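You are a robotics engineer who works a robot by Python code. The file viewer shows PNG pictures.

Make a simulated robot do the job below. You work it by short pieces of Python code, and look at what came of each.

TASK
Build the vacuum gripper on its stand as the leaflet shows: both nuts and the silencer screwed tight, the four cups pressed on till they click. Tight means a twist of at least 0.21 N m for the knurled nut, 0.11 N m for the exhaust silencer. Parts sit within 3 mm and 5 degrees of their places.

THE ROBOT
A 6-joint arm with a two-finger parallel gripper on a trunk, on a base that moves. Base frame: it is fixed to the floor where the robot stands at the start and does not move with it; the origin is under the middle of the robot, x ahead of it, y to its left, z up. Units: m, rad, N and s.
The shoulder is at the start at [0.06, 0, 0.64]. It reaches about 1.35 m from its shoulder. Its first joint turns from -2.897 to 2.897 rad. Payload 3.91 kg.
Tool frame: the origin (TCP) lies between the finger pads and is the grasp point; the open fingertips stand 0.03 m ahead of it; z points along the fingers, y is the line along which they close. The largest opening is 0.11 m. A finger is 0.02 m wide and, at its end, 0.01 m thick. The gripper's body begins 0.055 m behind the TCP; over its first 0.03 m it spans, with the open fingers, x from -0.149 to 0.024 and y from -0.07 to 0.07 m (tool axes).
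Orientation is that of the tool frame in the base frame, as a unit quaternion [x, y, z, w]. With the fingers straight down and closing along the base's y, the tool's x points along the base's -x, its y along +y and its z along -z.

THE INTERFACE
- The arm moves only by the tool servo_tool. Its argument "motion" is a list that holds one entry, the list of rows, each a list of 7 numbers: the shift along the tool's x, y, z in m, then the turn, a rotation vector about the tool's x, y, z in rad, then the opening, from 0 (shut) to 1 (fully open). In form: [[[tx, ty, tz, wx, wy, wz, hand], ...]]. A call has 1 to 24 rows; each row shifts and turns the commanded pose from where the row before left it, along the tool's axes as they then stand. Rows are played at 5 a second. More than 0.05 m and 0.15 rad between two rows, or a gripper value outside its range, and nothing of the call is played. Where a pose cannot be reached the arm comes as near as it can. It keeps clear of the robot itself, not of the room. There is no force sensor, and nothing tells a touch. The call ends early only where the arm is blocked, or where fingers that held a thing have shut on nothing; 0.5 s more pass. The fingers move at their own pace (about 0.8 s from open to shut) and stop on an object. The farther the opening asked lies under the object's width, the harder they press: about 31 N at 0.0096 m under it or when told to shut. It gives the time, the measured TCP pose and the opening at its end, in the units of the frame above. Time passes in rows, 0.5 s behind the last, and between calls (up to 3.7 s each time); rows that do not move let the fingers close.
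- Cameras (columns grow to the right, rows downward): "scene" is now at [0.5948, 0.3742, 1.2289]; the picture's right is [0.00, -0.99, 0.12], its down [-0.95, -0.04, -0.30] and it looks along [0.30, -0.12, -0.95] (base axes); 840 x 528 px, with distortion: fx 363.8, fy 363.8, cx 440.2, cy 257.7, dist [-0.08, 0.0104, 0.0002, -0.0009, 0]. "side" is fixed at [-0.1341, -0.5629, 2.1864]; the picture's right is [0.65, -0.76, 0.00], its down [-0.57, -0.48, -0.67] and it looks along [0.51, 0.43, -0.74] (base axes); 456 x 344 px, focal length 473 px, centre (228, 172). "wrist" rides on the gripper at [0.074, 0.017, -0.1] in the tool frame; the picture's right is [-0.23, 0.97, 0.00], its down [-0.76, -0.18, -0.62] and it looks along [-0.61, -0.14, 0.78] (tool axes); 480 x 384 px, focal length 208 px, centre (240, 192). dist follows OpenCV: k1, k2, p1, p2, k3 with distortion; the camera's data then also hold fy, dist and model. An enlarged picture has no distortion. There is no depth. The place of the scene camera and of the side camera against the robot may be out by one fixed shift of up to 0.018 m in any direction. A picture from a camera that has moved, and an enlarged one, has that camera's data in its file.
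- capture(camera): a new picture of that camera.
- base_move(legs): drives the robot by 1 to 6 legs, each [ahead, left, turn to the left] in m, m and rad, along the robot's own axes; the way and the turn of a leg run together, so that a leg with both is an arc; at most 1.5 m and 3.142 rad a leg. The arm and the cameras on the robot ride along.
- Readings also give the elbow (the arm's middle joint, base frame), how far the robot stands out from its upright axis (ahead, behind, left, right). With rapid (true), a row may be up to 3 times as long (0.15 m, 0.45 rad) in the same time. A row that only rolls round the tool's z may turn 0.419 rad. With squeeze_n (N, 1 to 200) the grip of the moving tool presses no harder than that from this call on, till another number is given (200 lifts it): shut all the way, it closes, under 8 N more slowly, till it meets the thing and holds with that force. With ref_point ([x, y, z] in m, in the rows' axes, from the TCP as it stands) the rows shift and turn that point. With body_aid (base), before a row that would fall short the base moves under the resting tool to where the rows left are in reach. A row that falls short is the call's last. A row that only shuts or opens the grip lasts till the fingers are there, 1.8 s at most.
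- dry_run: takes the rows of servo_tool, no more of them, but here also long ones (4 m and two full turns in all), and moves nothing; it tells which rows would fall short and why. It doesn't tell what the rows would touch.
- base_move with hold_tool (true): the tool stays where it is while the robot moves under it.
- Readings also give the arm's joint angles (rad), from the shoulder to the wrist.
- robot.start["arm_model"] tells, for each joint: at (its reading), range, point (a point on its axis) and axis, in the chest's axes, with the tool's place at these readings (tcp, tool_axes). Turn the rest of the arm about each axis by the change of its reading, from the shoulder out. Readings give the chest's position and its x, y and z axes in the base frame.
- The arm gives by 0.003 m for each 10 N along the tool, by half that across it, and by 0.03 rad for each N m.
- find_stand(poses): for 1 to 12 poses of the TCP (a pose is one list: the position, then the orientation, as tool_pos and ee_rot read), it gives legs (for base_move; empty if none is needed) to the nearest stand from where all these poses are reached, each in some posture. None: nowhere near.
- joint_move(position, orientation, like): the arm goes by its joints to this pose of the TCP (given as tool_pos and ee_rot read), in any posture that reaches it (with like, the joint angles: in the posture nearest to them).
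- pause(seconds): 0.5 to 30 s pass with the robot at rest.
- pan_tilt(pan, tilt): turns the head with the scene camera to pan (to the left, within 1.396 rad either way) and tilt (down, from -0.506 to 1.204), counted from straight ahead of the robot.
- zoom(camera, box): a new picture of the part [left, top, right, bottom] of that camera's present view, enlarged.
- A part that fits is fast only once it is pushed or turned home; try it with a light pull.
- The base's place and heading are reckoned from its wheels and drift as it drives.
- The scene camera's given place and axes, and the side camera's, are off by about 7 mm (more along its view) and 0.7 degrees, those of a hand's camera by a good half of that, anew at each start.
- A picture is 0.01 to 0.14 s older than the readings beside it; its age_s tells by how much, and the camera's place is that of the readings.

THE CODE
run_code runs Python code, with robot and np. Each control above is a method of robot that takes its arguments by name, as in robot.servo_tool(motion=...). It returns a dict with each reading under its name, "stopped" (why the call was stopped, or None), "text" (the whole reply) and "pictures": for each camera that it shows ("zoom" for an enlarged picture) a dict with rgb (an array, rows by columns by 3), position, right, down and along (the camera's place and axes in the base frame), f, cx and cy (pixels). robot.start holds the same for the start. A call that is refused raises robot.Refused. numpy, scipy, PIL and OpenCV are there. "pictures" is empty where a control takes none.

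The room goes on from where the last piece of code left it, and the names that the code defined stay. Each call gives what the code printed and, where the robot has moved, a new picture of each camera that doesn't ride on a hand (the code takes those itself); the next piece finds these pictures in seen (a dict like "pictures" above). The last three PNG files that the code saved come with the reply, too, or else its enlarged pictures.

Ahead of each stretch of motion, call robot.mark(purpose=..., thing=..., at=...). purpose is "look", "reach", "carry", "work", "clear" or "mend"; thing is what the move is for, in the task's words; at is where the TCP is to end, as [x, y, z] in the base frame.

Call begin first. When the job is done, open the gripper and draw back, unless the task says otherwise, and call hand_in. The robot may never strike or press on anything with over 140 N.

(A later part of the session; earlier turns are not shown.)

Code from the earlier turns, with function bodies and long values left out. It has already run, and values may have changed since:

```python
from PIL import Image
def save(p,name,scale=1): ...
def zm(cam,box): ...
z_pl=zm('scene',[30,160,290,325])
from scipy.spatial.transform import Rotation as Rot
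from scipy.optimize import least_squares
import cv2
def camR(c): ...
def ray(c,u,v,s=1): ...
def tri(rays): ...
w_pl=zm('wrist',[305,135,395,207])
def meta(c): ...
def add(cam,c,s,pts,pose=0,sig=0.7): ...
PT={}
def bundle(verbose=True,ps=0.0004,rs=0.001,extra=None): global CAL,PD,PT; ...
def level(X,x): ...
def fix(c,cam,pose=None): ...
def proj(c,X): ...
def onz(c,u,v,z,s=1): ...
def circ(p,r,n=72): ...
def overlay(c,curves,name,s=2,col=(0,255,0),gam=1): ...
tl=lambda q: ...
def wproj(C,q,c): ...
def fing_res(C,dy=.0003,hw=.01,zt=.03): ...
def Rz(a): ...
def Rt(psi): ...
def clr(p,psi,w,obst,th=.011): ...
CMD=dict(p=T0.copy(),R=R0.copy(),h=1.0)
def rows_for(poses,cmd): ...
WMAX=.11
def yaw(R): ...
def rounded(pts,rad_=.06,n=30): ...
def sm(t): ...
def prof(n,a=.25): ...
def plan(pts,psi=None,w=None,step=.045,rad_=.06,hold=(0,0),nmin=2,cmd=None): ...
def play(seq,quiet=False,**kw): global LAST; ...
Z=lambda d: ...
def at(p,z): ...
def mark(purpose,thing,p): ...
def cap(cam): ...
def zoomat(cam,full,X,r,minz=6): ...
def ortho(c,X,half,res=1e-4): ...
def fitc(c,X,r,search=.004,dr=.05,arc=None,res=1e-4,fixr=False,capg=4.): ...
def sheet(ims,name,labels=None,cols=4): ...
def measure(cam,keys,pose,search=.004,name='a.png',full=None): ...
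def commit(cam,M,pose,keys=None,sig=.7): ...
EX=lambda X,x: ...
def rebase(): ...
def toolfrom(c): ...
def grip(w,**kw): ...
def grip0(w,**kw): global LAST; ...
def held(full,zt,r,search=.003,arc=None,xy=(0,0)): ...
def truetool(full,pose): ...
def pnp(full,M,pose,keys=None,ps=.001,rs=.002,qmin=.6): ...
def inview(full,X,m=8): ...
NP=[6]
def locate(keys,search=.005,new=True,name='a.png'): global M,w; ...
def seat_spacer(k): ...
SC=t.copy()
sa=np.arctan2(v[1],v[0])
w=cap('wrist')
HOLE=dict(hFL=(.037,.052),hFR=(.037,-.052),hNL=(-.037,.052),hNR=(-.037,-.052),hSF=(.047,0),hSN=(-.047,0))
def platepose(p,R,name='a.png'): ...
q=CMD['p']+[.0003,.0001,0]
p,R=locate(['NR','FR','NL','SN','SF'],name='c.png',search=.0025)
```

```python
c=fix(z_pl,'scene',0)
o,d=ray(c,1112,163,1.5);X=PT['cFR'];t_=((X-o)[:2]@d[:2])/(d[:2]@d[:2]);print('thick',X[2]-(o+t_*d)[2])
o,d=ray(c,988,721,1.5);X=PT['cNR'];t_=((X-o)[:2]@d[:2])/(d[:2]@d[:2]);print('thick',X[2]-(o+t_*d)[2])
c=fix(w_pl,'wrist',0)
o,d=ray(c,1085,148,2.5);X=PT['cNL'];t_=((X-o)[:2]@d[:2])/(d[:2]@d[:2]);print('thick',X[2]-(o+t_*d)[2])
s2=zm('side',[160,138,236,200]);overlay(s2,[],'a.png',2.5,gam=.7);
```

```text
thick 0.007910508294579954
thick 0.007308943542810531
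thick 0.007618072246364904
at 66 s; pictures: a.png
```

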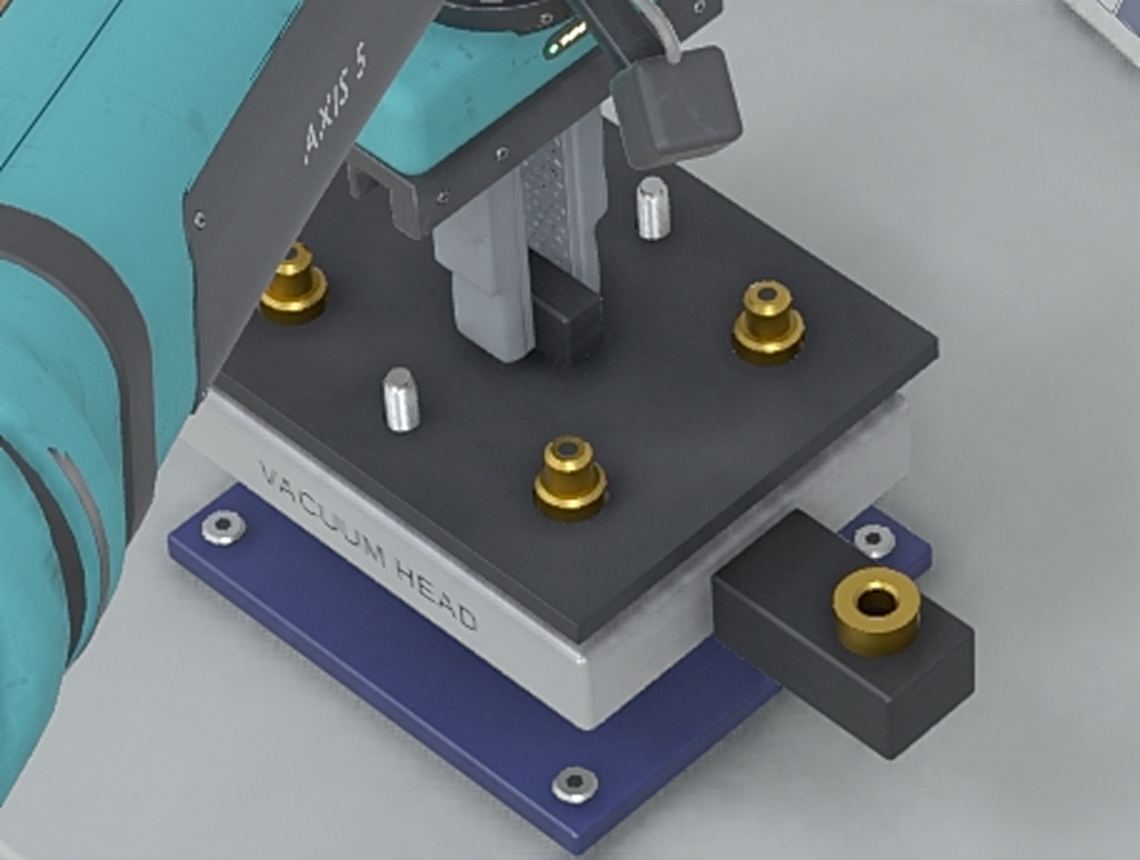

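```python
mark('clear','black plate',at(CMD['p'],1.0))
grip0(.038)
g=PT['N2']
mark('reach','knurled nut',at(g,.864))
seq=plan([at(CMD['p'],1.025),at(g,1.01),at(g,.89)],psi=np.radians(150),rad_=[.05,.08],hold=(.03,.03))
print(robot.dry_run(motion=[rows_for([(p_,Rt(a),h) for p_,a,h in seq],CMD)])['text'])
r=play(seq)
p,R=locate(['N1','N2','pg1','pg2','SIL']);save(w,'b.png',2)
```

```text
grip 0.0379 None t 66.9
every row is in reach
t 71.1 rows 15 cmd [ 0.6186 -0.0474  0.89  ] err mm [-0.4  0.5 -1.2] rot mrad [ 2.4  1.4 -0.3] w 0.0379 q7 -2.704
N1 d mm [-2.19  0.08] r 14.07 q 0.97
N2 d mm [-2.22 -0.08] r 14.06 q 0.98
pg1 d mm [-2.14  0.29] r 3.63 q 0.72
pg2 d mm [-2.11 -0.01] r 3.51 q 0.94
SIL d mm [-2.24 -0.27] r 9.49 q 0.94
pnp ['N1', 'N2', 'pg1', 'pg2', 'SIL'] [-0.2  0.1 -0.   0.2  0.3 -0.6 -0.3  0.1  0.  -0. ] [ 2.1  0.2 -0.4 -0.5  0.  -0.7]
true tool [ 0.6196 -0.048   0.889 ] minus cmd [ 1.  -0.6 -1. ] rot [ 3. -0. -0.]
at 71 s; pictures: scene, side, a.png, b.png
```

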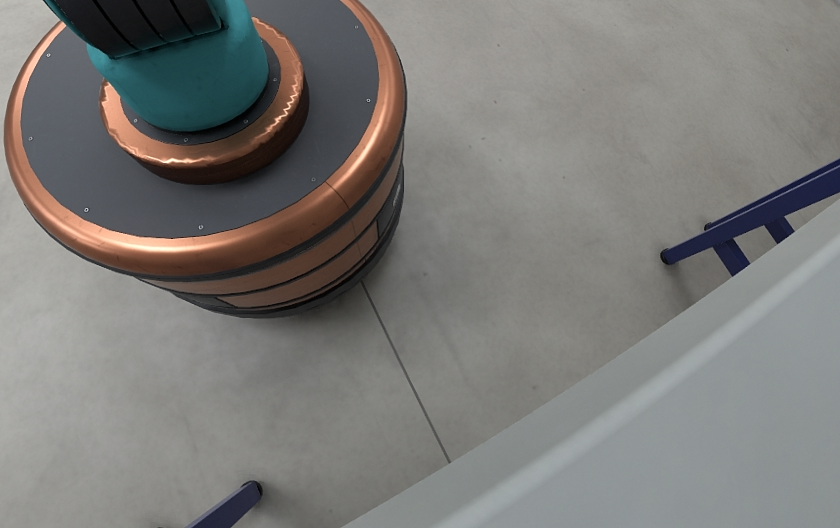

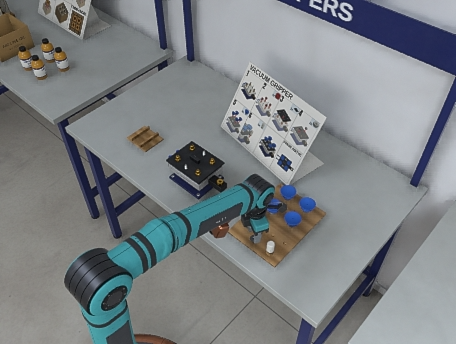

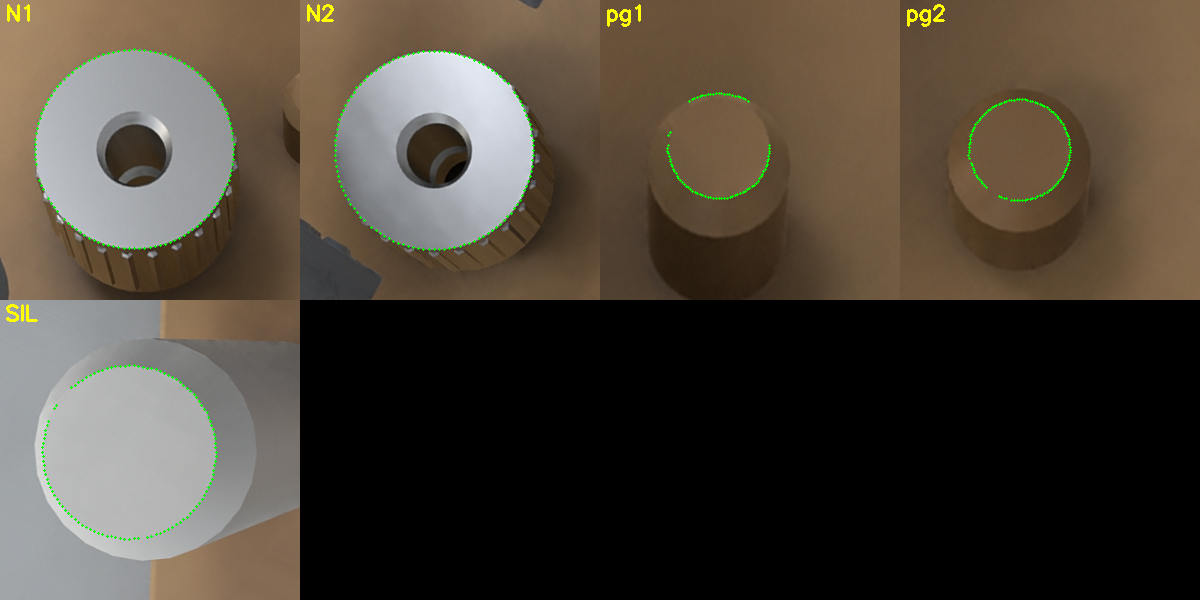

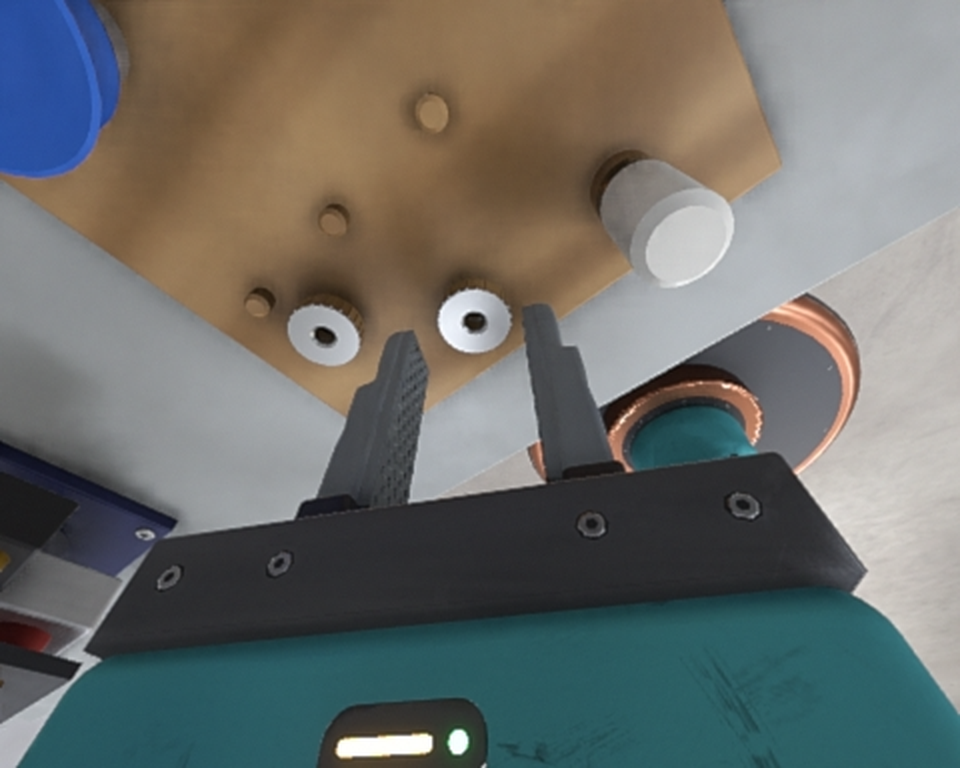

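```python
bundle(extra=EX,verbose=False,ps=.0009,rs=.002)
p,R=truetool(w,NP[0])
e=(p-CMD['p'])*[.9,.6,1];g=PT['N2']-e
r=play(plan([at(g,.875),at(g,g[2]+.0205)],step=.015,rad_=.01))
p,R=locate(['N1','N2','pg1','pg2','SIL'],name=None,search=.003)
print('nut in tool',R.T@(PT['N2']-p)*1000)
```

```text
cost 61.53913063174094 n 200 rms px 0.2650719330867241
wrist [ 3.4 -5.7 -2.8  2.8 -2.4 -2.6] +- [0.1 0.2 0.2 1.  1.  0.9]
scene [-0.5 -0.8 16.   2.1 -3.3  3.3] +- [4.5 4.5 6.2 1.8 1.1 1.1]
side [ 1.2  0.1  2.9 -0.5  1.6  7.7] +- [4.5 4.5 6.3 1.8 1.6 1.1]
shs [ 10.7  -0.7 -23. ] +- [4.7 4.5 6.1]
shd [ 5.1 -1.8 -3.6] +- [5.4 5.2 6. ]
true tool [ 0.6191 -0.0479  0.8891] minus cmd [ 0.5 -0.5 -0.9] rot [3.3 0.  0.2]
t 72.0 rows 2 cmd [ 0.6178 -0.047   0.8655] err mm [ 0.4 -0.1 -0.9] rot mrad [ 2.4  1.4 -0.3] w 0.0379 q7 -2.704
N1 d mm [-0.77 -0.3 ] r 13.95 q 0.98
N2 d mm [-0.54 -0.08] r 13.96 q 0.98
pg1 d mm [-0.9  -0.43] r 3.52 q 0.85
pg2 d mm [-0.84 -0.08] r 3.49 q 0.93
SIL d mm [-0.34  0.29] r 9.39 q 0.81
pnp ['N1', 'N2', 'pg1', 'pg2', 'SIL'] [-0.  -0.2  0.1  0.  -0.3  0.3  0.2 -0.1 -0.   0. ] [ 0.8 -0.2  0.6  0.3 -0.3 -0.5]
true tool [ 0.6187 -0.0479  0.865 ] minus cmd [ 0.9 -0.9 -0.5] rot [ 2.9 -0.   0.4]
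nut in tool [-0.6413 -0.2595 20.9353]
at 72 s; pictures: scene, side, 239_zoom.png, 240_zoom.png, 241_zoom.png
```

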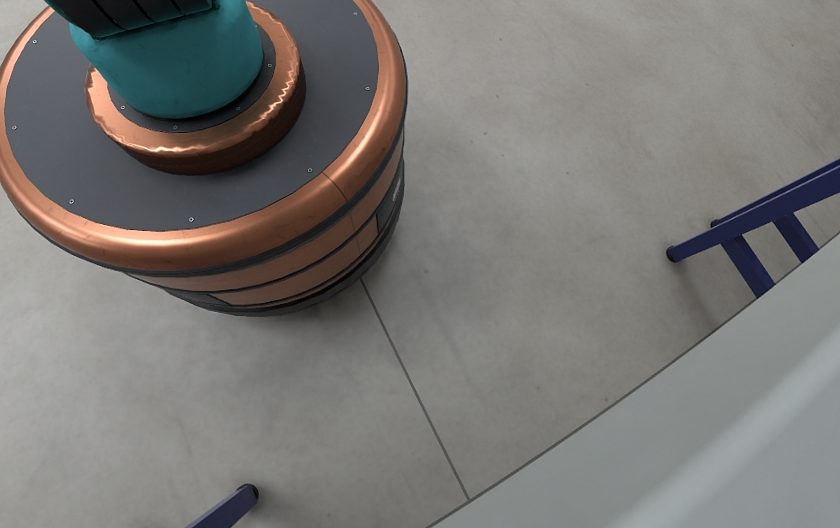

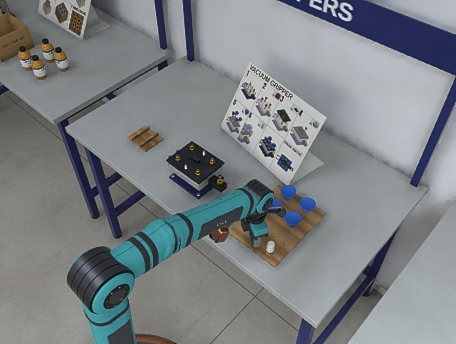

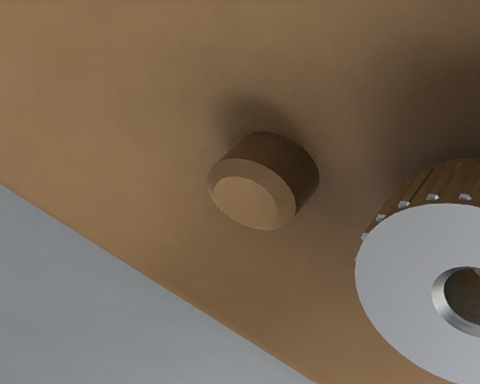

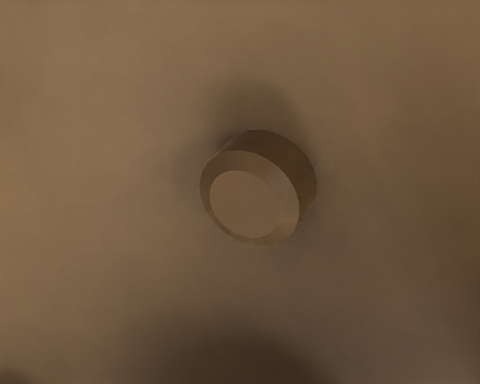

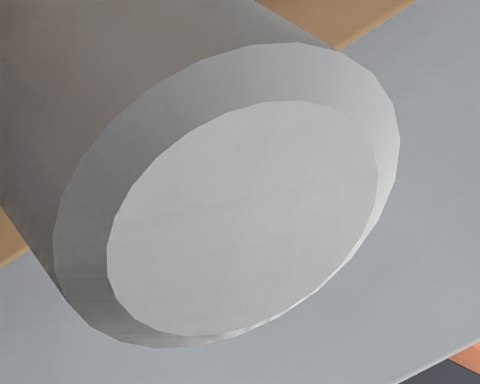

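```python
dd=PT['N2']-p
r=play([(CMD['p']+[dd[0],dd[1],-.0003],CMD['psi'],0)]*2,squeeze_n=22)
assert .022<r['width']<.031
t=PT['SF']
mark('carry','knurled nut',at(t,.96))
seq=plan([at(CMD['p'],1.02),at(t,1.02),at(t,.977)],psi=3.3,rad_=[.10,.04],hold=(.04,.02))
print(robot.dry_run(motion=[rows_for([(p_,Rt(a),h) for p_,a,h in seq],CMD)])['text'])
r=play(seq)
p,R=locate(['FL','FR','NL','NR','P','SN'],search=.004);save(w,'b.png',2)
H=held(w,.0206,.01396);b=p+R@(H['t2']+[0,0,.015]);print((PT['SF']-b)*1000)
overlay(fix(H['z'],'wrist',NP[0]),[circ(PT['SF']-Z(d),r_,30) for d,r_ in ((.016,.004),(.0,.003))],'c.png',1.5,gam=.7);
```

```text
t 73.1 rows 2 cmd [ 0.6173 -0.0464  0.8652] err mm [ 0.7 -0.3 -1. ] rot mrad [ 3.   3.3 -0.3] w 0.027 q7 -2.704
every row is in reach
t 77.3 rows 15 cmd [0.7539 0.2975 0.977 ] err mm [ 1.2  0.6 -1. ] rot mrad [ 0.   0.  -0.3] w 0.027 q7 -2.896
FL d mm [-0.79 -0.45] r 2.68 q 1.0
FR d mm [-0.73 -0.02] r 2.71 q 1.0
NL d mm [4.38 3.57] r 8.75 q 0.09
P d mm [-0.64  0.01] r 11.04 q 1.0
SN d mm [-0.43 -0.42] r 3.0 q 1.0
pnp ['FL', 'FR', 'P', 'SN'] [-0.  -0.   0.5 -0.2 -0.1 -0.  -0.5  0.1] [ 1.1  0.2  0.5  0.3  0.  -0.8]
true tool [0.7556 0.2968 0.9761] minus cmd [ 1.6 -0.6 -0.9] rot [-0.7 -2.1  2.2]
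held: at given z [-0.63 -0.24 20.6 ] r 14.01 by size [-0.35 -0.17 20.19] q 0.78
[-1.3055  0.5431 -8.7574]
at 77 s; pictures: scene, side, a.png, b.png, c.png
```

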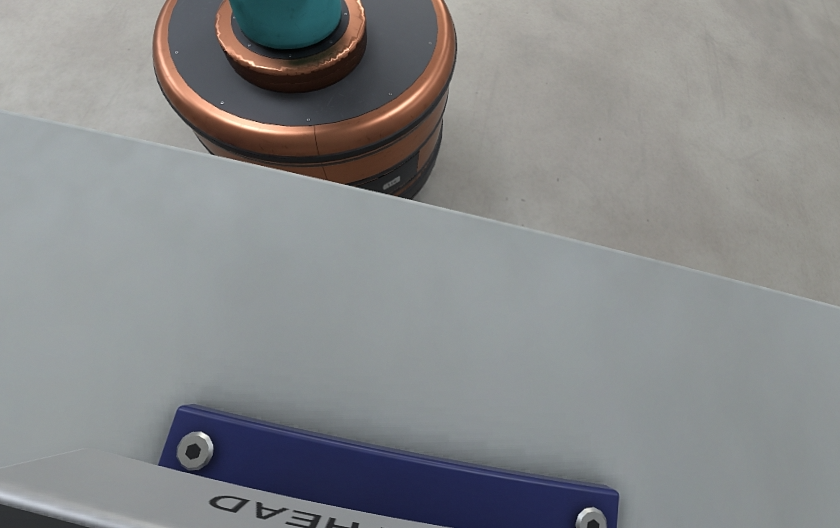

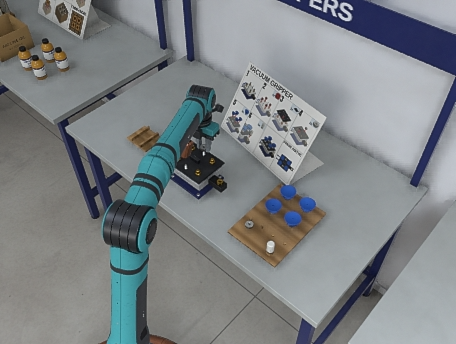

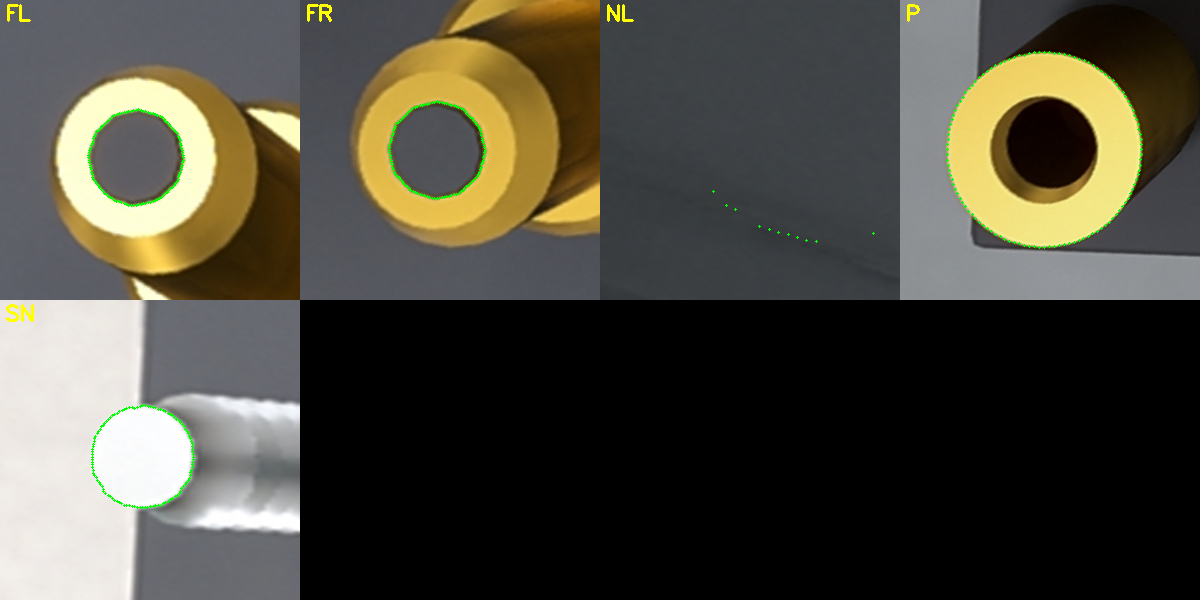

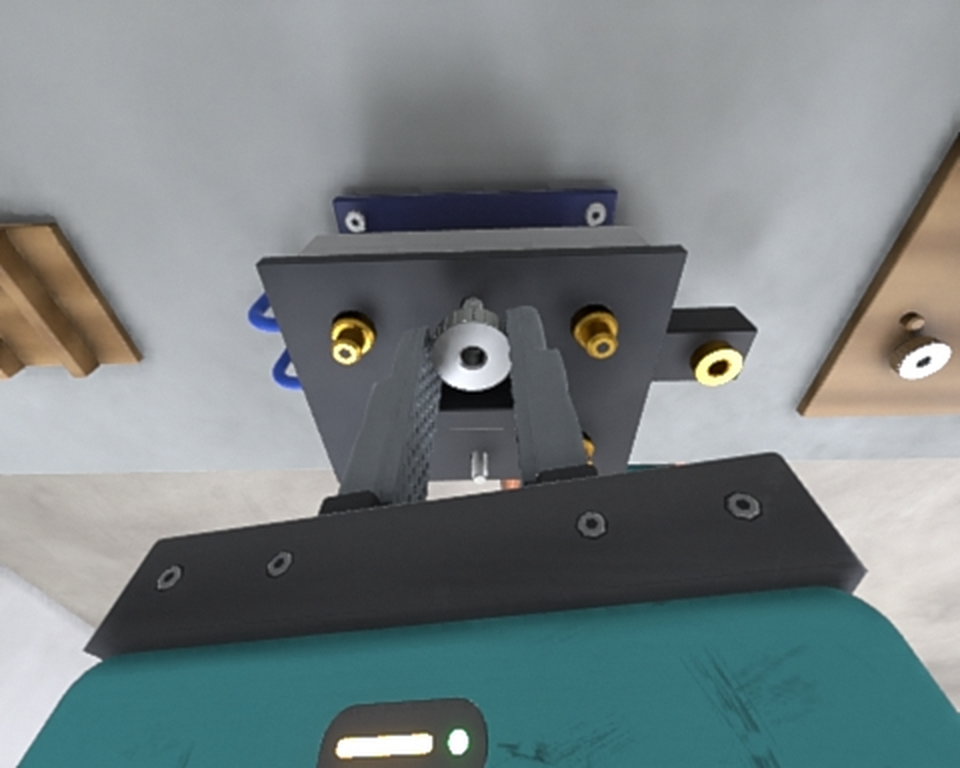

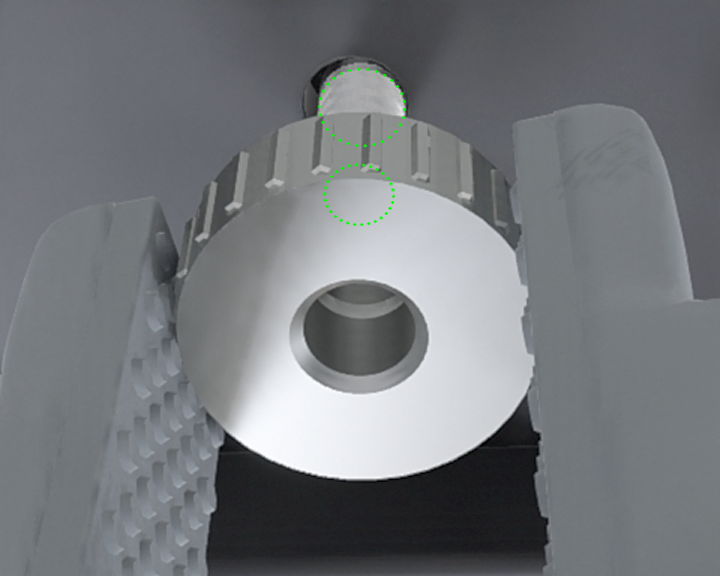

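```python
d=PT['SF']-b;q=CMD['p']+[d[0],d[1],0]
r=play(plan([q-Z(.006),q+Z(d[2]-.004)],step=.006,rad_=.003))
ST=['FL','FR','NL','NR','P','SN']
def nutstate(k,keys,zt=.0203):
    global p,R,H
    p,R=locate(keys,search=.003,name=None)
    H=held(w,zt,.01396);top=p+R@H['t2'];print('nut top - stud top',((top-PT[k])*1000).round(2))
    overlay(H['z'],[],'c.png',1.5,gam=.7);return top
nutstate('SF',ST);
```

```text
t 78.3 rows 4 cmd [0.7526 0.298  0.9642] err mm [-0.5  0.8  2.4] rot mrad [ 0.3 -4.  -0.3] w 0.027 q7 -2.894
FL d mm [-1.32  0.23] r 2.7 q 1.0
FR d mm [-1.49  0.2 ] r 2.71 q 1.0
NL d mm [-2.76  2.68] r 2.4 q 0.16
P d mm [-1.59  0.26] r 11.06 q 1.0
pnp ['FL', 'FR', 'P'] [-0.1  0.1 -0.1 -0.2  0.2 -0.1] [ 1.4 -0.2 -0.   0.  -0.3  1.1]
true tool [0.7532 0.2971 0.9661] minus cmd [ 0.5 -0.9  1.9] rot [ 1.4 -4.4  1.3]
held: at given z [-0.43 -0.2  20.3 ] r 13.94 by size [-0.53 -0.23 20.45] q 0.82
nut top - stud top [-1.26 -0.22 13.52]
at 78 s; pictures: scene, side, c.png
```

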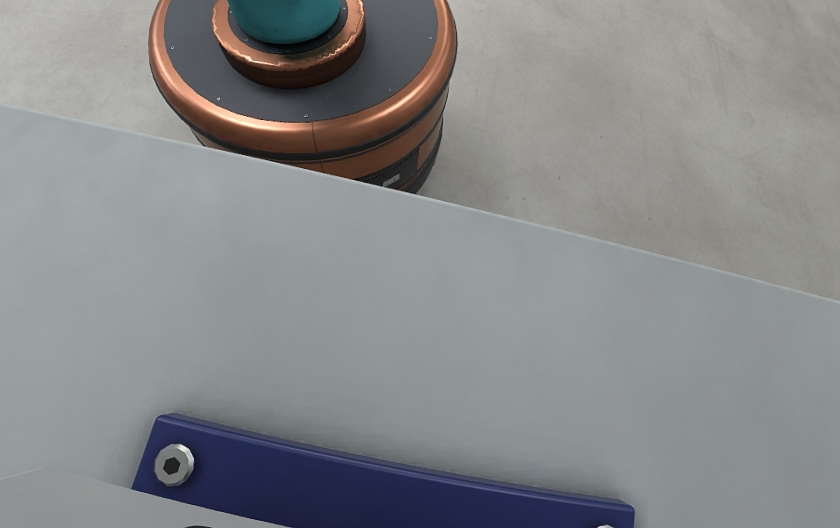

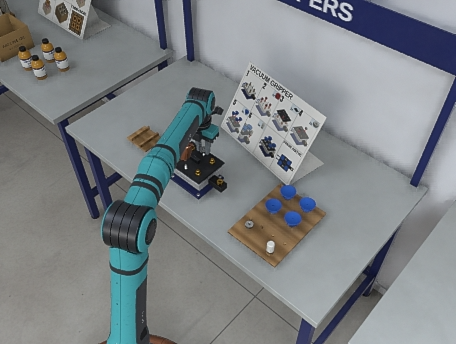

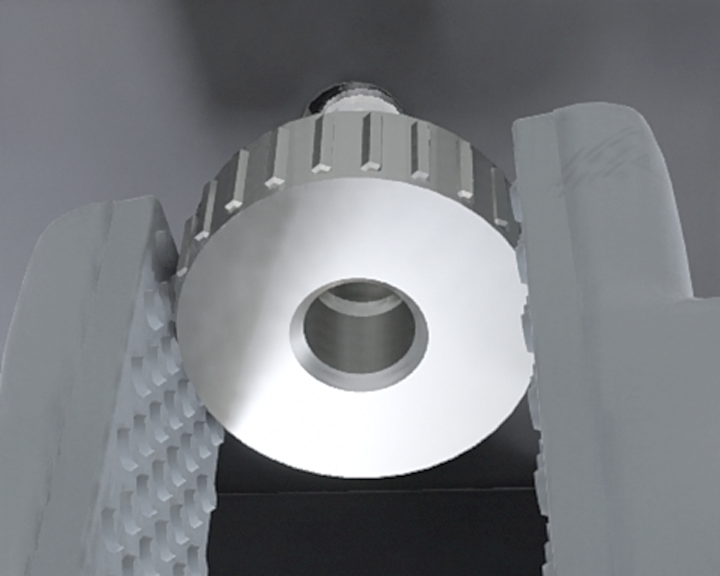

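```python
r=play([(CMD['p']+[.0011,.0002,0],CMD['psi'],0)])
nutstate('SF',ST);
```

```text
t 79.0 rows 1 cmd [0.7537 0.2982 0.9642] err mm [ 0.4  1.  -0.5] rot mrad [ 2.2 -1.8 -0.3] w 0.027 q7 -2.892
FL d mm [ 0.79 -0.98] r 2.69 q 1.0
FR d mm [ 0.81 -0.35] r 2.7 q 1.0
NL d mm [-1.87  2.53] r 3.15 q 0.42
P d mm [ 0.82 -0.13] r 11.03 q 1.0
pnp ['FL', 'FR', 'P'] [-0.1  0.   0.1  0.1 -0.  -0.1] [-0.3  0.6  0.7  0.3 -0.  -0. ]
true tool [0.7542 0.298  0.9638] minus cmd [ 0.5 -0.2 -0.4] rot [-0.9 -0.2  1.9]
held: at given z [-0.46 -0.21 20.3 ] r 13.92 by size [-0.72 -0.28 20.68] q 0.82
nut top - stud top [-0.47  0.7  10.95]
at 79 s; pictures: scene, side, c.png
```

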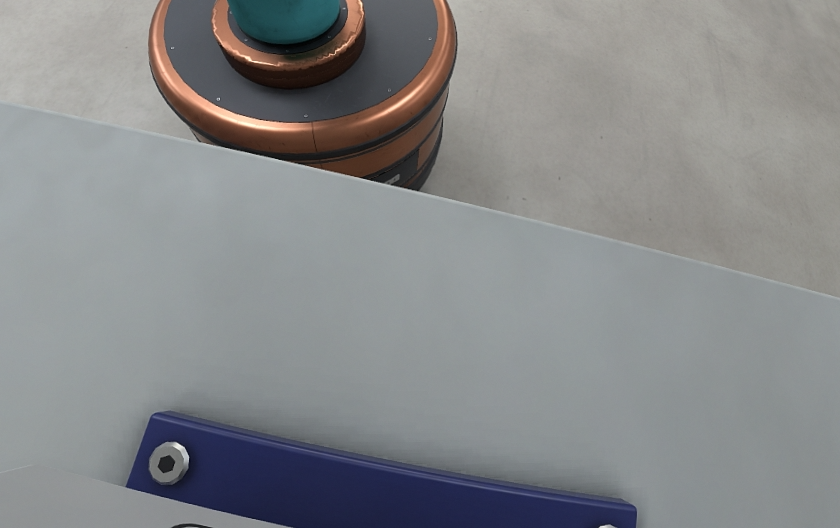

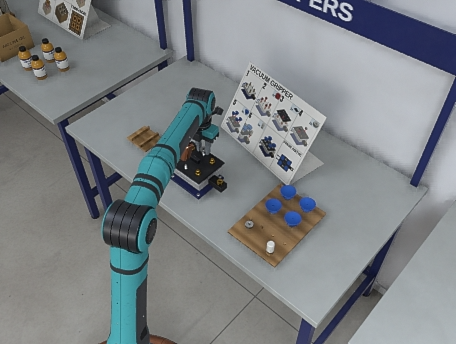

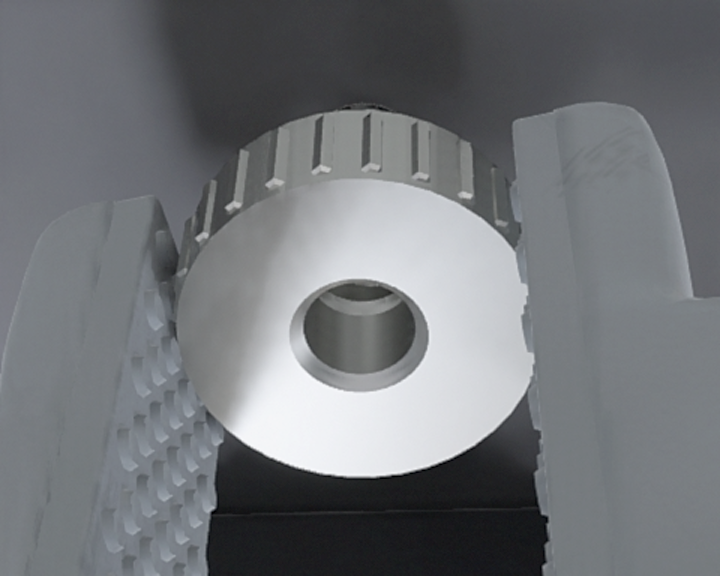

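```python
r=play(plan([CMD['p']+[.0002,-.0003,-.005]],step=.004))
nutstate('SF',['FL','FR','P']);
```

```text
t 79.8 rows 2 cmd [0.7539 0.2979 0.9592] err mm [ 0.3  0.4 -1.6] rot mrad [ 2.2 -1.8 -0.3] w 0.027 q7 -2.894
FL d mm [ 0.38 -1.95] r 2.68 q 1.0
FR d mm [ 0.15 -1.45] r 2.71 q 1.0
P d mm [ 0.11 -1.42] r 11.04 q 1.0
pnp ['FL', 'FR', 'P'] [-0.2  0.4  0.2 -0.3 -0.2 -0. ] [ 0.1  1.6  0.5  1.3 -0.1  0.5]
true tool [0.7541 0.2973 0.9587] minus cmd [ 0.2 -0.6 -0.5] rot [-1.1 -3.4  1.6]
held: at given z [-0.45 -0.22 20.3 ] r 13.9 by size [-0.81 -0.31 20.84] q 0.8
nut top - stud top [-0.6   0.03  5.73]
at 80 s; pictures: scene, side, c.png
```

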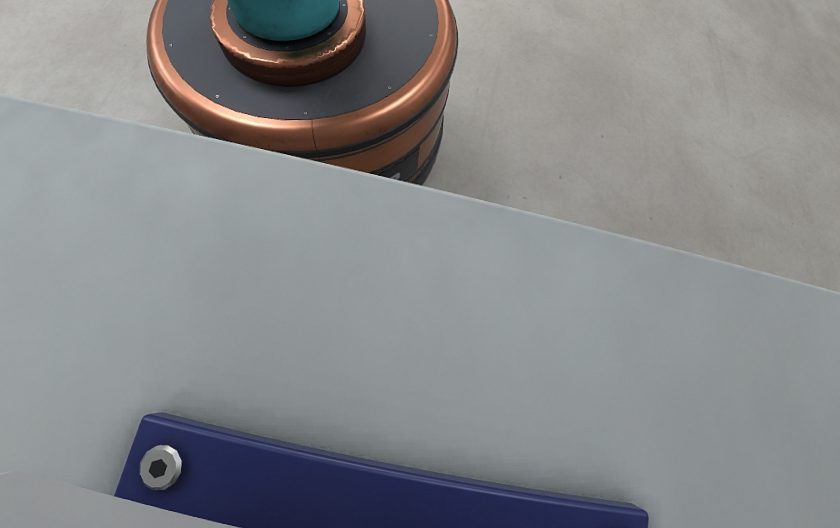

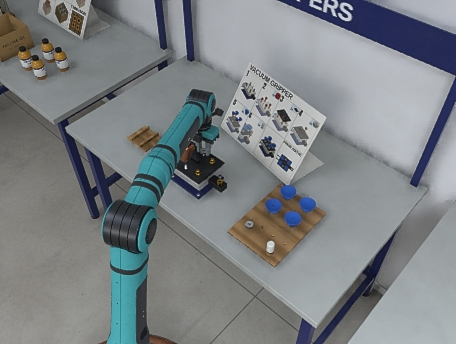

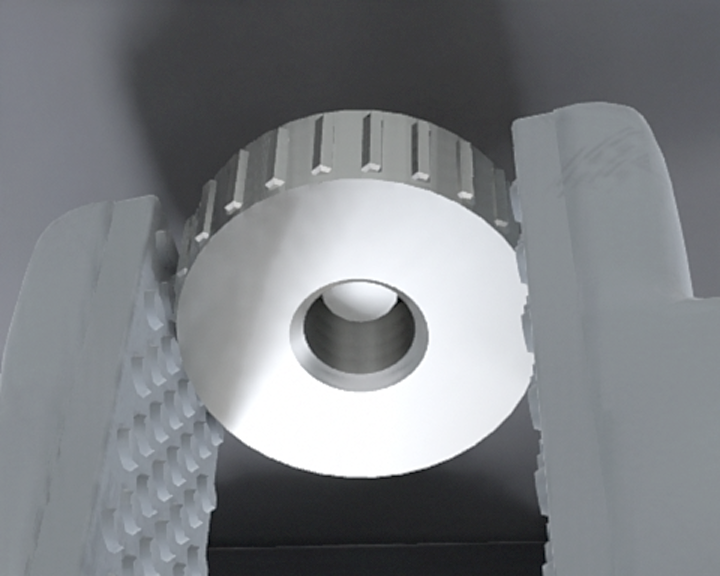

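```python
r=play(plan([CMD['p']+[0,0,-.005]],step=.004))
nutstate('SF',['FL','FR','P','SF']);
```

```text
t 80.4 rows 2 cmd [0.7539 0.2979 0.9542] err mm [ 0.4 -0.1  0.7] rot mrad [ 2.3 -3.8 -0.3] w 0.027 q7 -2.894
FL d mm [ 0.24 -0.67] r 2.7 q 1.0
FR d mm [ 0.23 -0.65] r 2.72 q 1.0
P d mm [ 0.24 -0.66] r 11.06 q 1.0
SF d mm [ 0.12 -0.63] r 3.02 q 0.88
pnp ['FL', 'FR', 'P', 'SF'] [-0.   0.3 -0.1  0.2 -0.1  0.1  0.  -0.5] [-0.2  0.6  0.   0.2  0.2 -0.2]
true tool [0.7544 0.2974 0.9566] minus cmd [ 0.4 -0.6  2.4] rot [-0.1 -2.4  1.5]
held: at given z [-0.26 -0.15 20.3 ] r 13.98 by size [-0.14 -0.11 20.12] q 0.82
nut top - stud top [ 0.3  -0.02  4.32]
at 80 s; pictures: scene, side, c.png
```

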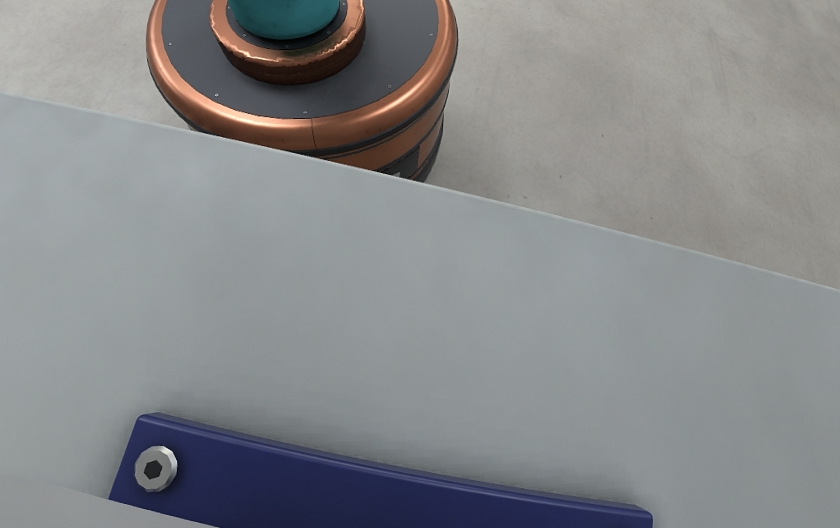

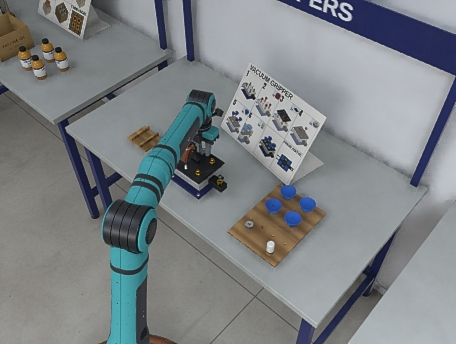

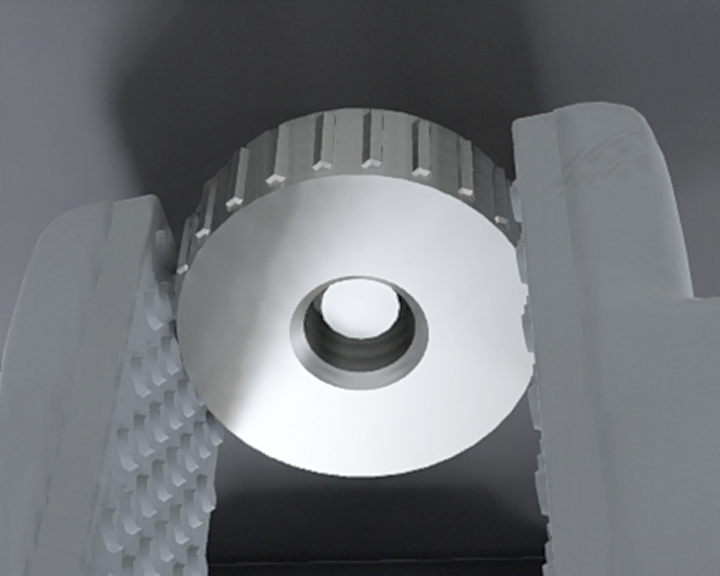

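```python
def roll(a,w=None,mx=.40,**kw):
    n=int(np.ceil(abs(a)/mx))+(1 if abs(a)>1 else 0)
    v=np.ones(n)
    if n>2: v[0]=v[-1]=.5
    f=np.cumsum(v)/v.sum();h=CMD['h'] if w is None else w/WMAX
    return play([(CMD['p'].copy(),CMD['psi']-a*x,h) for x in f],**kw)
mark('work','knurled nut',CMD['p'])
r=roll(3.0)
nutstate('SF',ST+['SF']);
```

```text
t 82.7 rows 9 cmd [0.7539 0.2979 0.9542] err mm [-0.6  0.3  1.5] rot mrad [4.  0.6 3. ] w 0.027 q7 0.099
FL d mm [-0.71  0.36] r 2.71 q 1.0
FR d mm [-0.66  0.35] r 2.71 q 1.0
NL d mm [-0.73  0.31] r 2.73 q 1.0
NR d mm [-0.67  0.34] r 2.74 q 0.76
P d mm [-0.57  0.41] r 11.03 q 0.98
SF d mm [-0.62  0.36] r 3.02 q 1.0
pnp ['FL', 'FR', 'NL', 'NR', 'P', 'SF'] [ 0.2  0.1  0.1  0.  -0.   0.1 -0.1  0.2 -0.2 -0.2  0.1 -0.4] [ 0.7 -0.4 -0.  -0.5  0.7 -0.7]
true tool [0.7534 0.2974 0.9559] minus cmd [-0.5 -0.5  1.7] rot [4.  0.5 4.7]
held: at given z [-0.33 -0.13 20.3 ] r 13.99 by size [-0.15 -0.08 20.03] q 0.68
nut top - stud top [-0.35 -0.03  3.71]
at 83 s; pictures: scene, side, c.png
```

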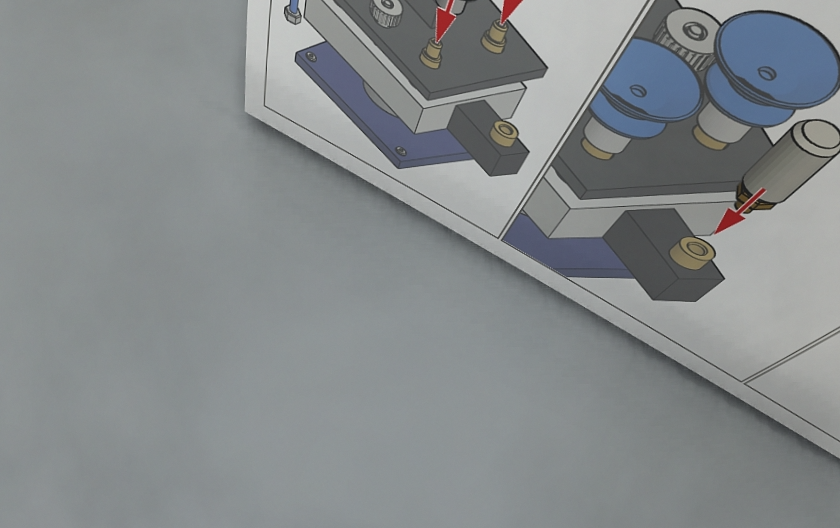

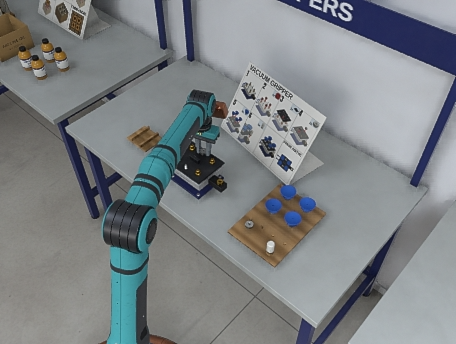

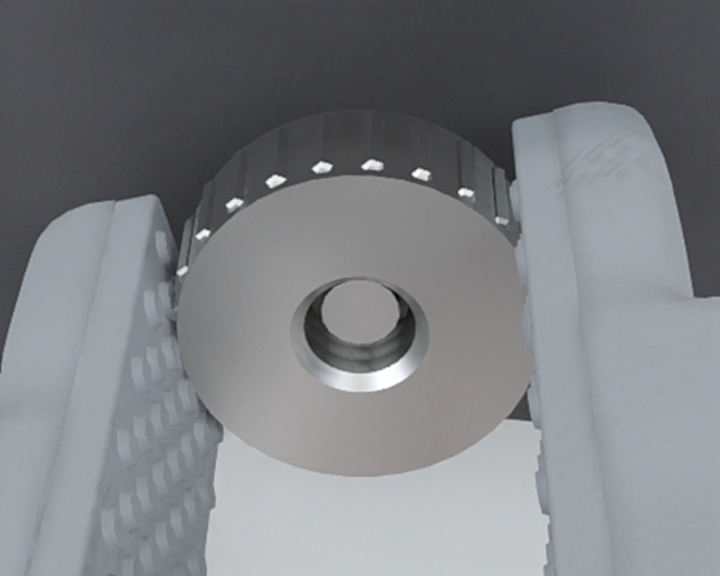

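```python
def nutstate(k,keys,zt=.0203,name='c.png'):
    global p,R,H
    import io,contextlib
    with contextlib.redirect_stdout(io.StringIO()):
        p,R=locate(keys,search=.003,name=None)
    truetool(w,NP[0])
    H=held(w,zt,.01396);top=p+R@H['t2']
    o=fix(w,'wrist',NP[0])['position'];d=top-o;t_=((PT[k]-o)[:2]@d[:2])/(d[:2]@d[:2]);h=(o+t_*d)[2]-PT[k][2]
    print('nut top - stud top',((top-PT[k])*1000).round(2),'on axis',round(h*1000,2))
    H['im']=overlay(H['z'],[],name,1.5,gam=.7);return h
r=roll(2.75)
nutstate('SF',ST+['SF']);
```

```text
t 84.8 rows 8 cmd [0.7539 0.2979 0.9542] err mm [-0.5  1.1  0.4] rot mrad [ 0.7 -1.9  2.5] w 0.027 q7 2.854
true tool [0.7542 0.2975 0.9549] minus cmd [ 0.3 -0.4  0.6] rot [ 3.7 -1.4  2.7]
held: at given z [-0.44 -0.22 20.3 ] r 14.01 by size [-0.14 -0.14 19.85] q 0.78
nut top - stud top [0.08 0.09 2.87] on axis 2.71
at 85 s; pictures: scene, side, c.png
```

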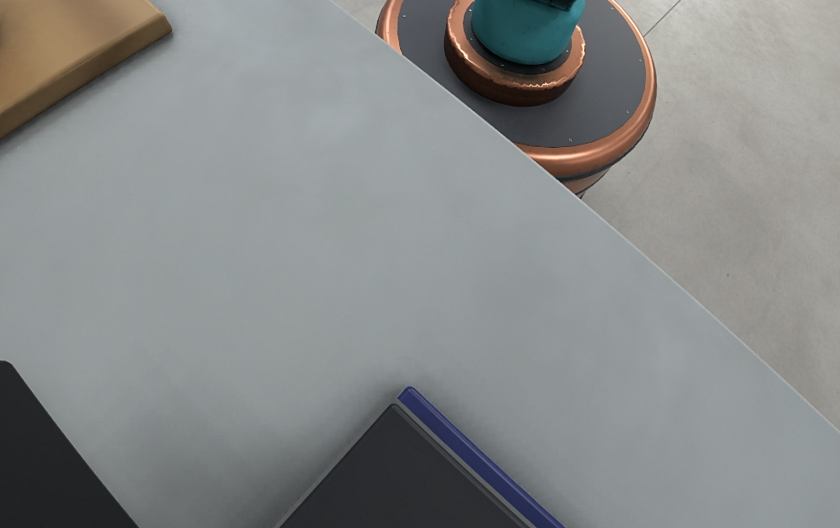

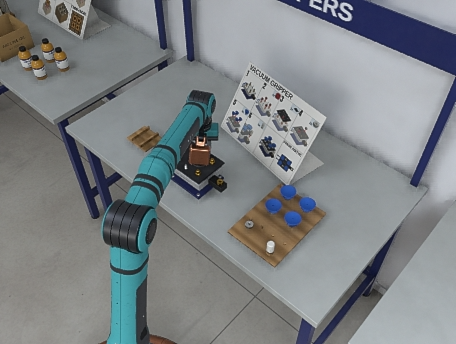

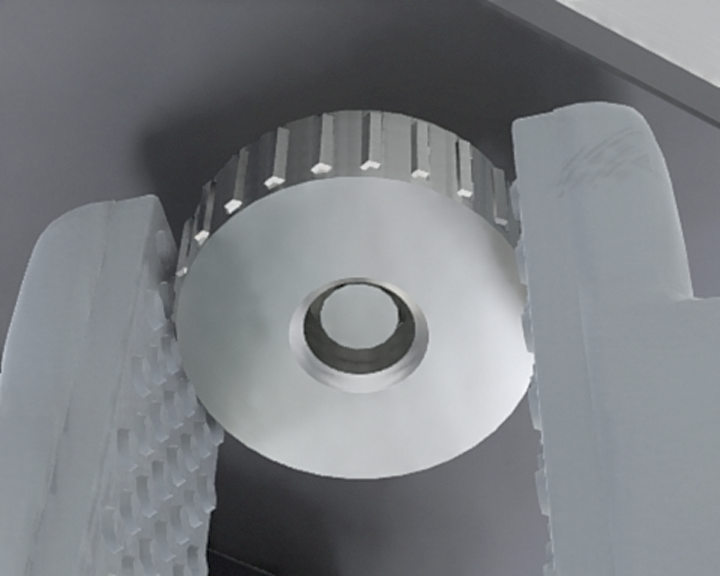

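```python
def roll(a,w=None,mx=.40,dz=0,**kw):
    n=int(np.ceil(abs(a)/mx))+(1 if abs(a)>1 else 0)
    v=np.ones(n)
    if n>2: v[0]=v[-1]=.5
    if abs(a)*v.max()/v.sum()>mx: v=np.ones(n)
    f=np.cumsum(v)/v.sum();h=CMD['h'] if w is None else w/WMAX
    return play([(CMD['p']-Z(dz*x),CMD['psi']-a*x,h) for x in f],**kw)
grip0(.036)
r=roll(-5.8)
r=grip0(0)
nutstate('SF',['FL','FR','P','SF'],zt=.019,name='a.png')
try: r=roll(5.85,dz=.0014)
except robot.Refused as e_:
    print('refused',e_); r=roll(5.85)
nutstate('SF',ST+['SF'],zt=.019);
```

```text
grip 0.0357 None t 85.5
t 89.3 rows 16 cmd [0.7539 0.2979 0.9542] err mm [-0.7 -0.2 -0.4] rot mrad [-0.2  2.  -6.1] w 0.0357 q7 -2.939
grip 0.027 None t 90.7
true tool [0.7537 0.2971 0.9546] minus cmd [-0.3 -0.8  0.3] rot [ 1.3 -0.7  0.3]
held: at given z [ 0.78 -0.1  19.  ] r 13.94 by size [ 0.67 -0.13 19.16] q 0.78
nut top - stud top [ 0.36 -0.04  3.26] on axis 2.74
t 94.4 rows 16 cmd [0.7539 0.2979 0.9528] err mm [-0.1 -0.5 -1. ] rot mrad [-3.8 -1.3 -5. ] w 0.027 q7 2.913
true tool [0.7538 0.2973 0.9532] minus cmd [-0.1 -0.6  0.4] rot [-3.2 -2.3 -3.2]
held: at given z [ 0.55 -0.07 19.  ] r 13.95 by size [ 0.48 -0.09 19.11] q 0.78
nut top - stud top [0.24 0.11 1.97] on axis 1.59
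at 94 s; pictures: scene, side, a.png, c.png
```

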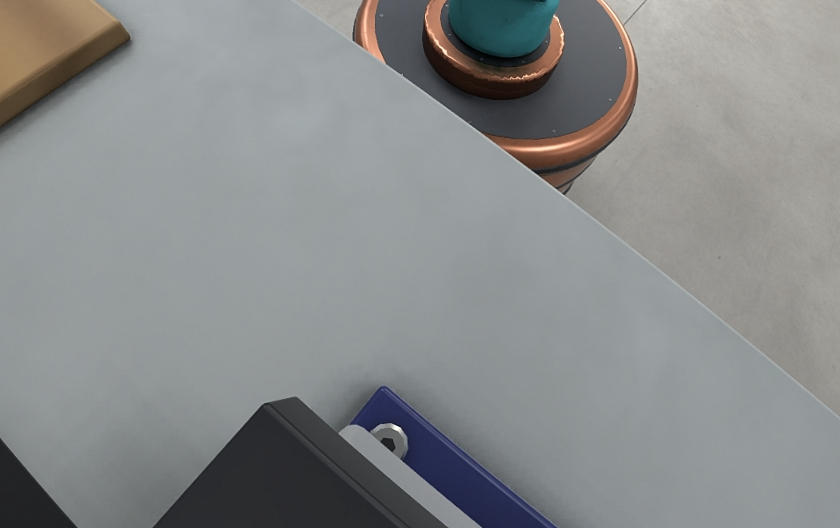

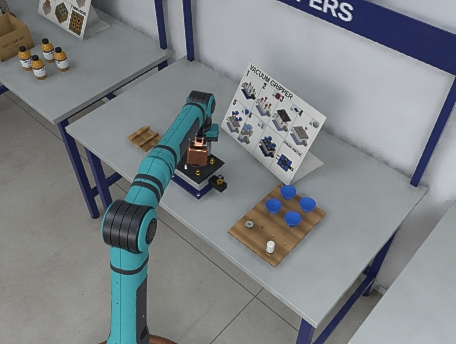

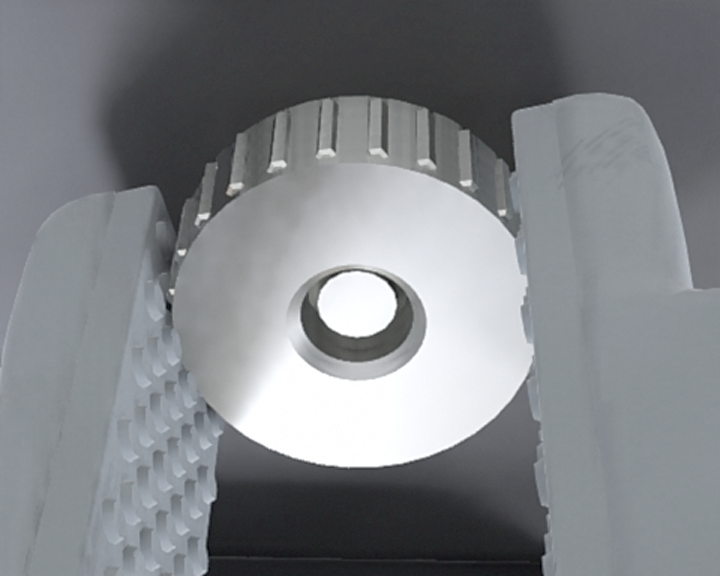

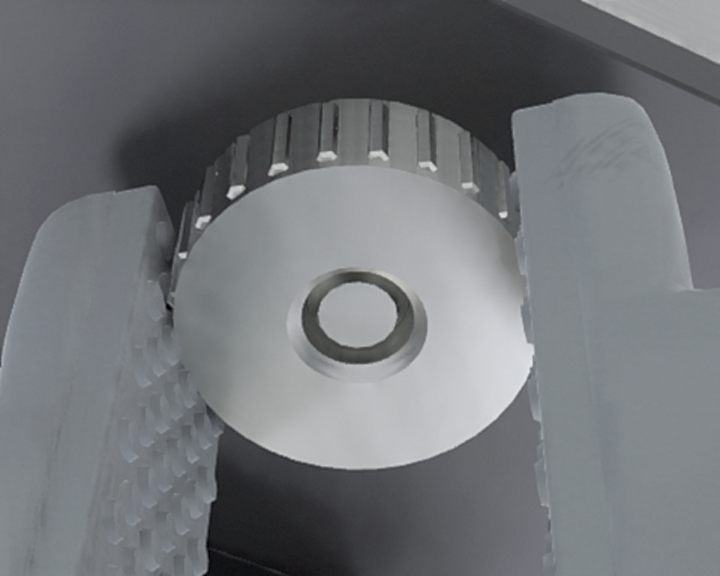

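```python
def strip():
    pp,RR=toolfrom(w);c=fix(H['z'],'wrist');a=np.radians(np.arange(-50,75,.125));zz=np.arange(-.001,.008,.0001)
    A,ZZ=np.meshgrid(a,zz);q=np.stack([H['t2'][0]+.0143*np.cos(A),H['t2'][1]+.0143*np.sin(A),H['t2'][2]+ZZ],-1)
    uv=proj(c,pp+q@RR.T)-.5
    im=cv2.remap(np.asarray(c['rgb']).astype(np.uint8),uv[...,0].astype(np.float32),uv[...,1].astype(np.float32),cv2.INTER_CUBIC)
    return (255*(im/255.)**.7).astype(np.uint8)
STR=[]
def showstr(name='a.png'):
    im=np.vstack(STR[-8:]).copy();im[:,::120]=(0,255,0);Image.fromarray(im).save(name)
grip0(.036)
r=roll(-5.85)
r=grip0(0)
nutstate('SF',['FL','FR','P','SF'],zt=.019,name=None);STR.append(strip())
r=roll(2.9,dz=.0006)
nutstate('SF',ST+['SF'],zt=.019);STR.append(strip());showstr()
```

```text
grip 0.0363 None t 95.0
t 98.8 rows 16 cmd [0.7539 0.2979 0.9528] err mm [-1.  -0.8 -1.4] rot mrad [ 4.4 -3.6  2.1] w 0.0363 q7 -2.95
grip 0.0268 None t 99.3
true tool [0.7536 0.2971 0.9531] minus cmd [-0.3 -0.8  0.3] rot [ 3.5 -0.8  0.9]
held: at given z [ 0.63 -0.14 19.  ] r 13.97 by size [ 0.68 -0.13 18.94] q 0.76
nut top - stud top [ 0.31 -0.01  2.02] on axis 1.58
t 101.7 rows 9 cmd [0.7539 0.2979 0.9522] err mm [0.8 0.5 0.3] rot mrad [ 3.9  0.9 -8.5] w 0.0263 q7 -0.035
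true tool [0.7537 0.2975 0.9527] minus cmd [-0.2 -0.4  0.4] rot [ 2.6 -2.4 -8.8]
held: at given z [ 0.25 -0.09 19.  ] r 13.95 by size [ 0.19 -0.1  19.09] q 0.71
nut top - stud top [-0.33 -0.05  1.4 ] on axis 0.93
at 102 s; pictures: scene, side, c.png, a.png
```

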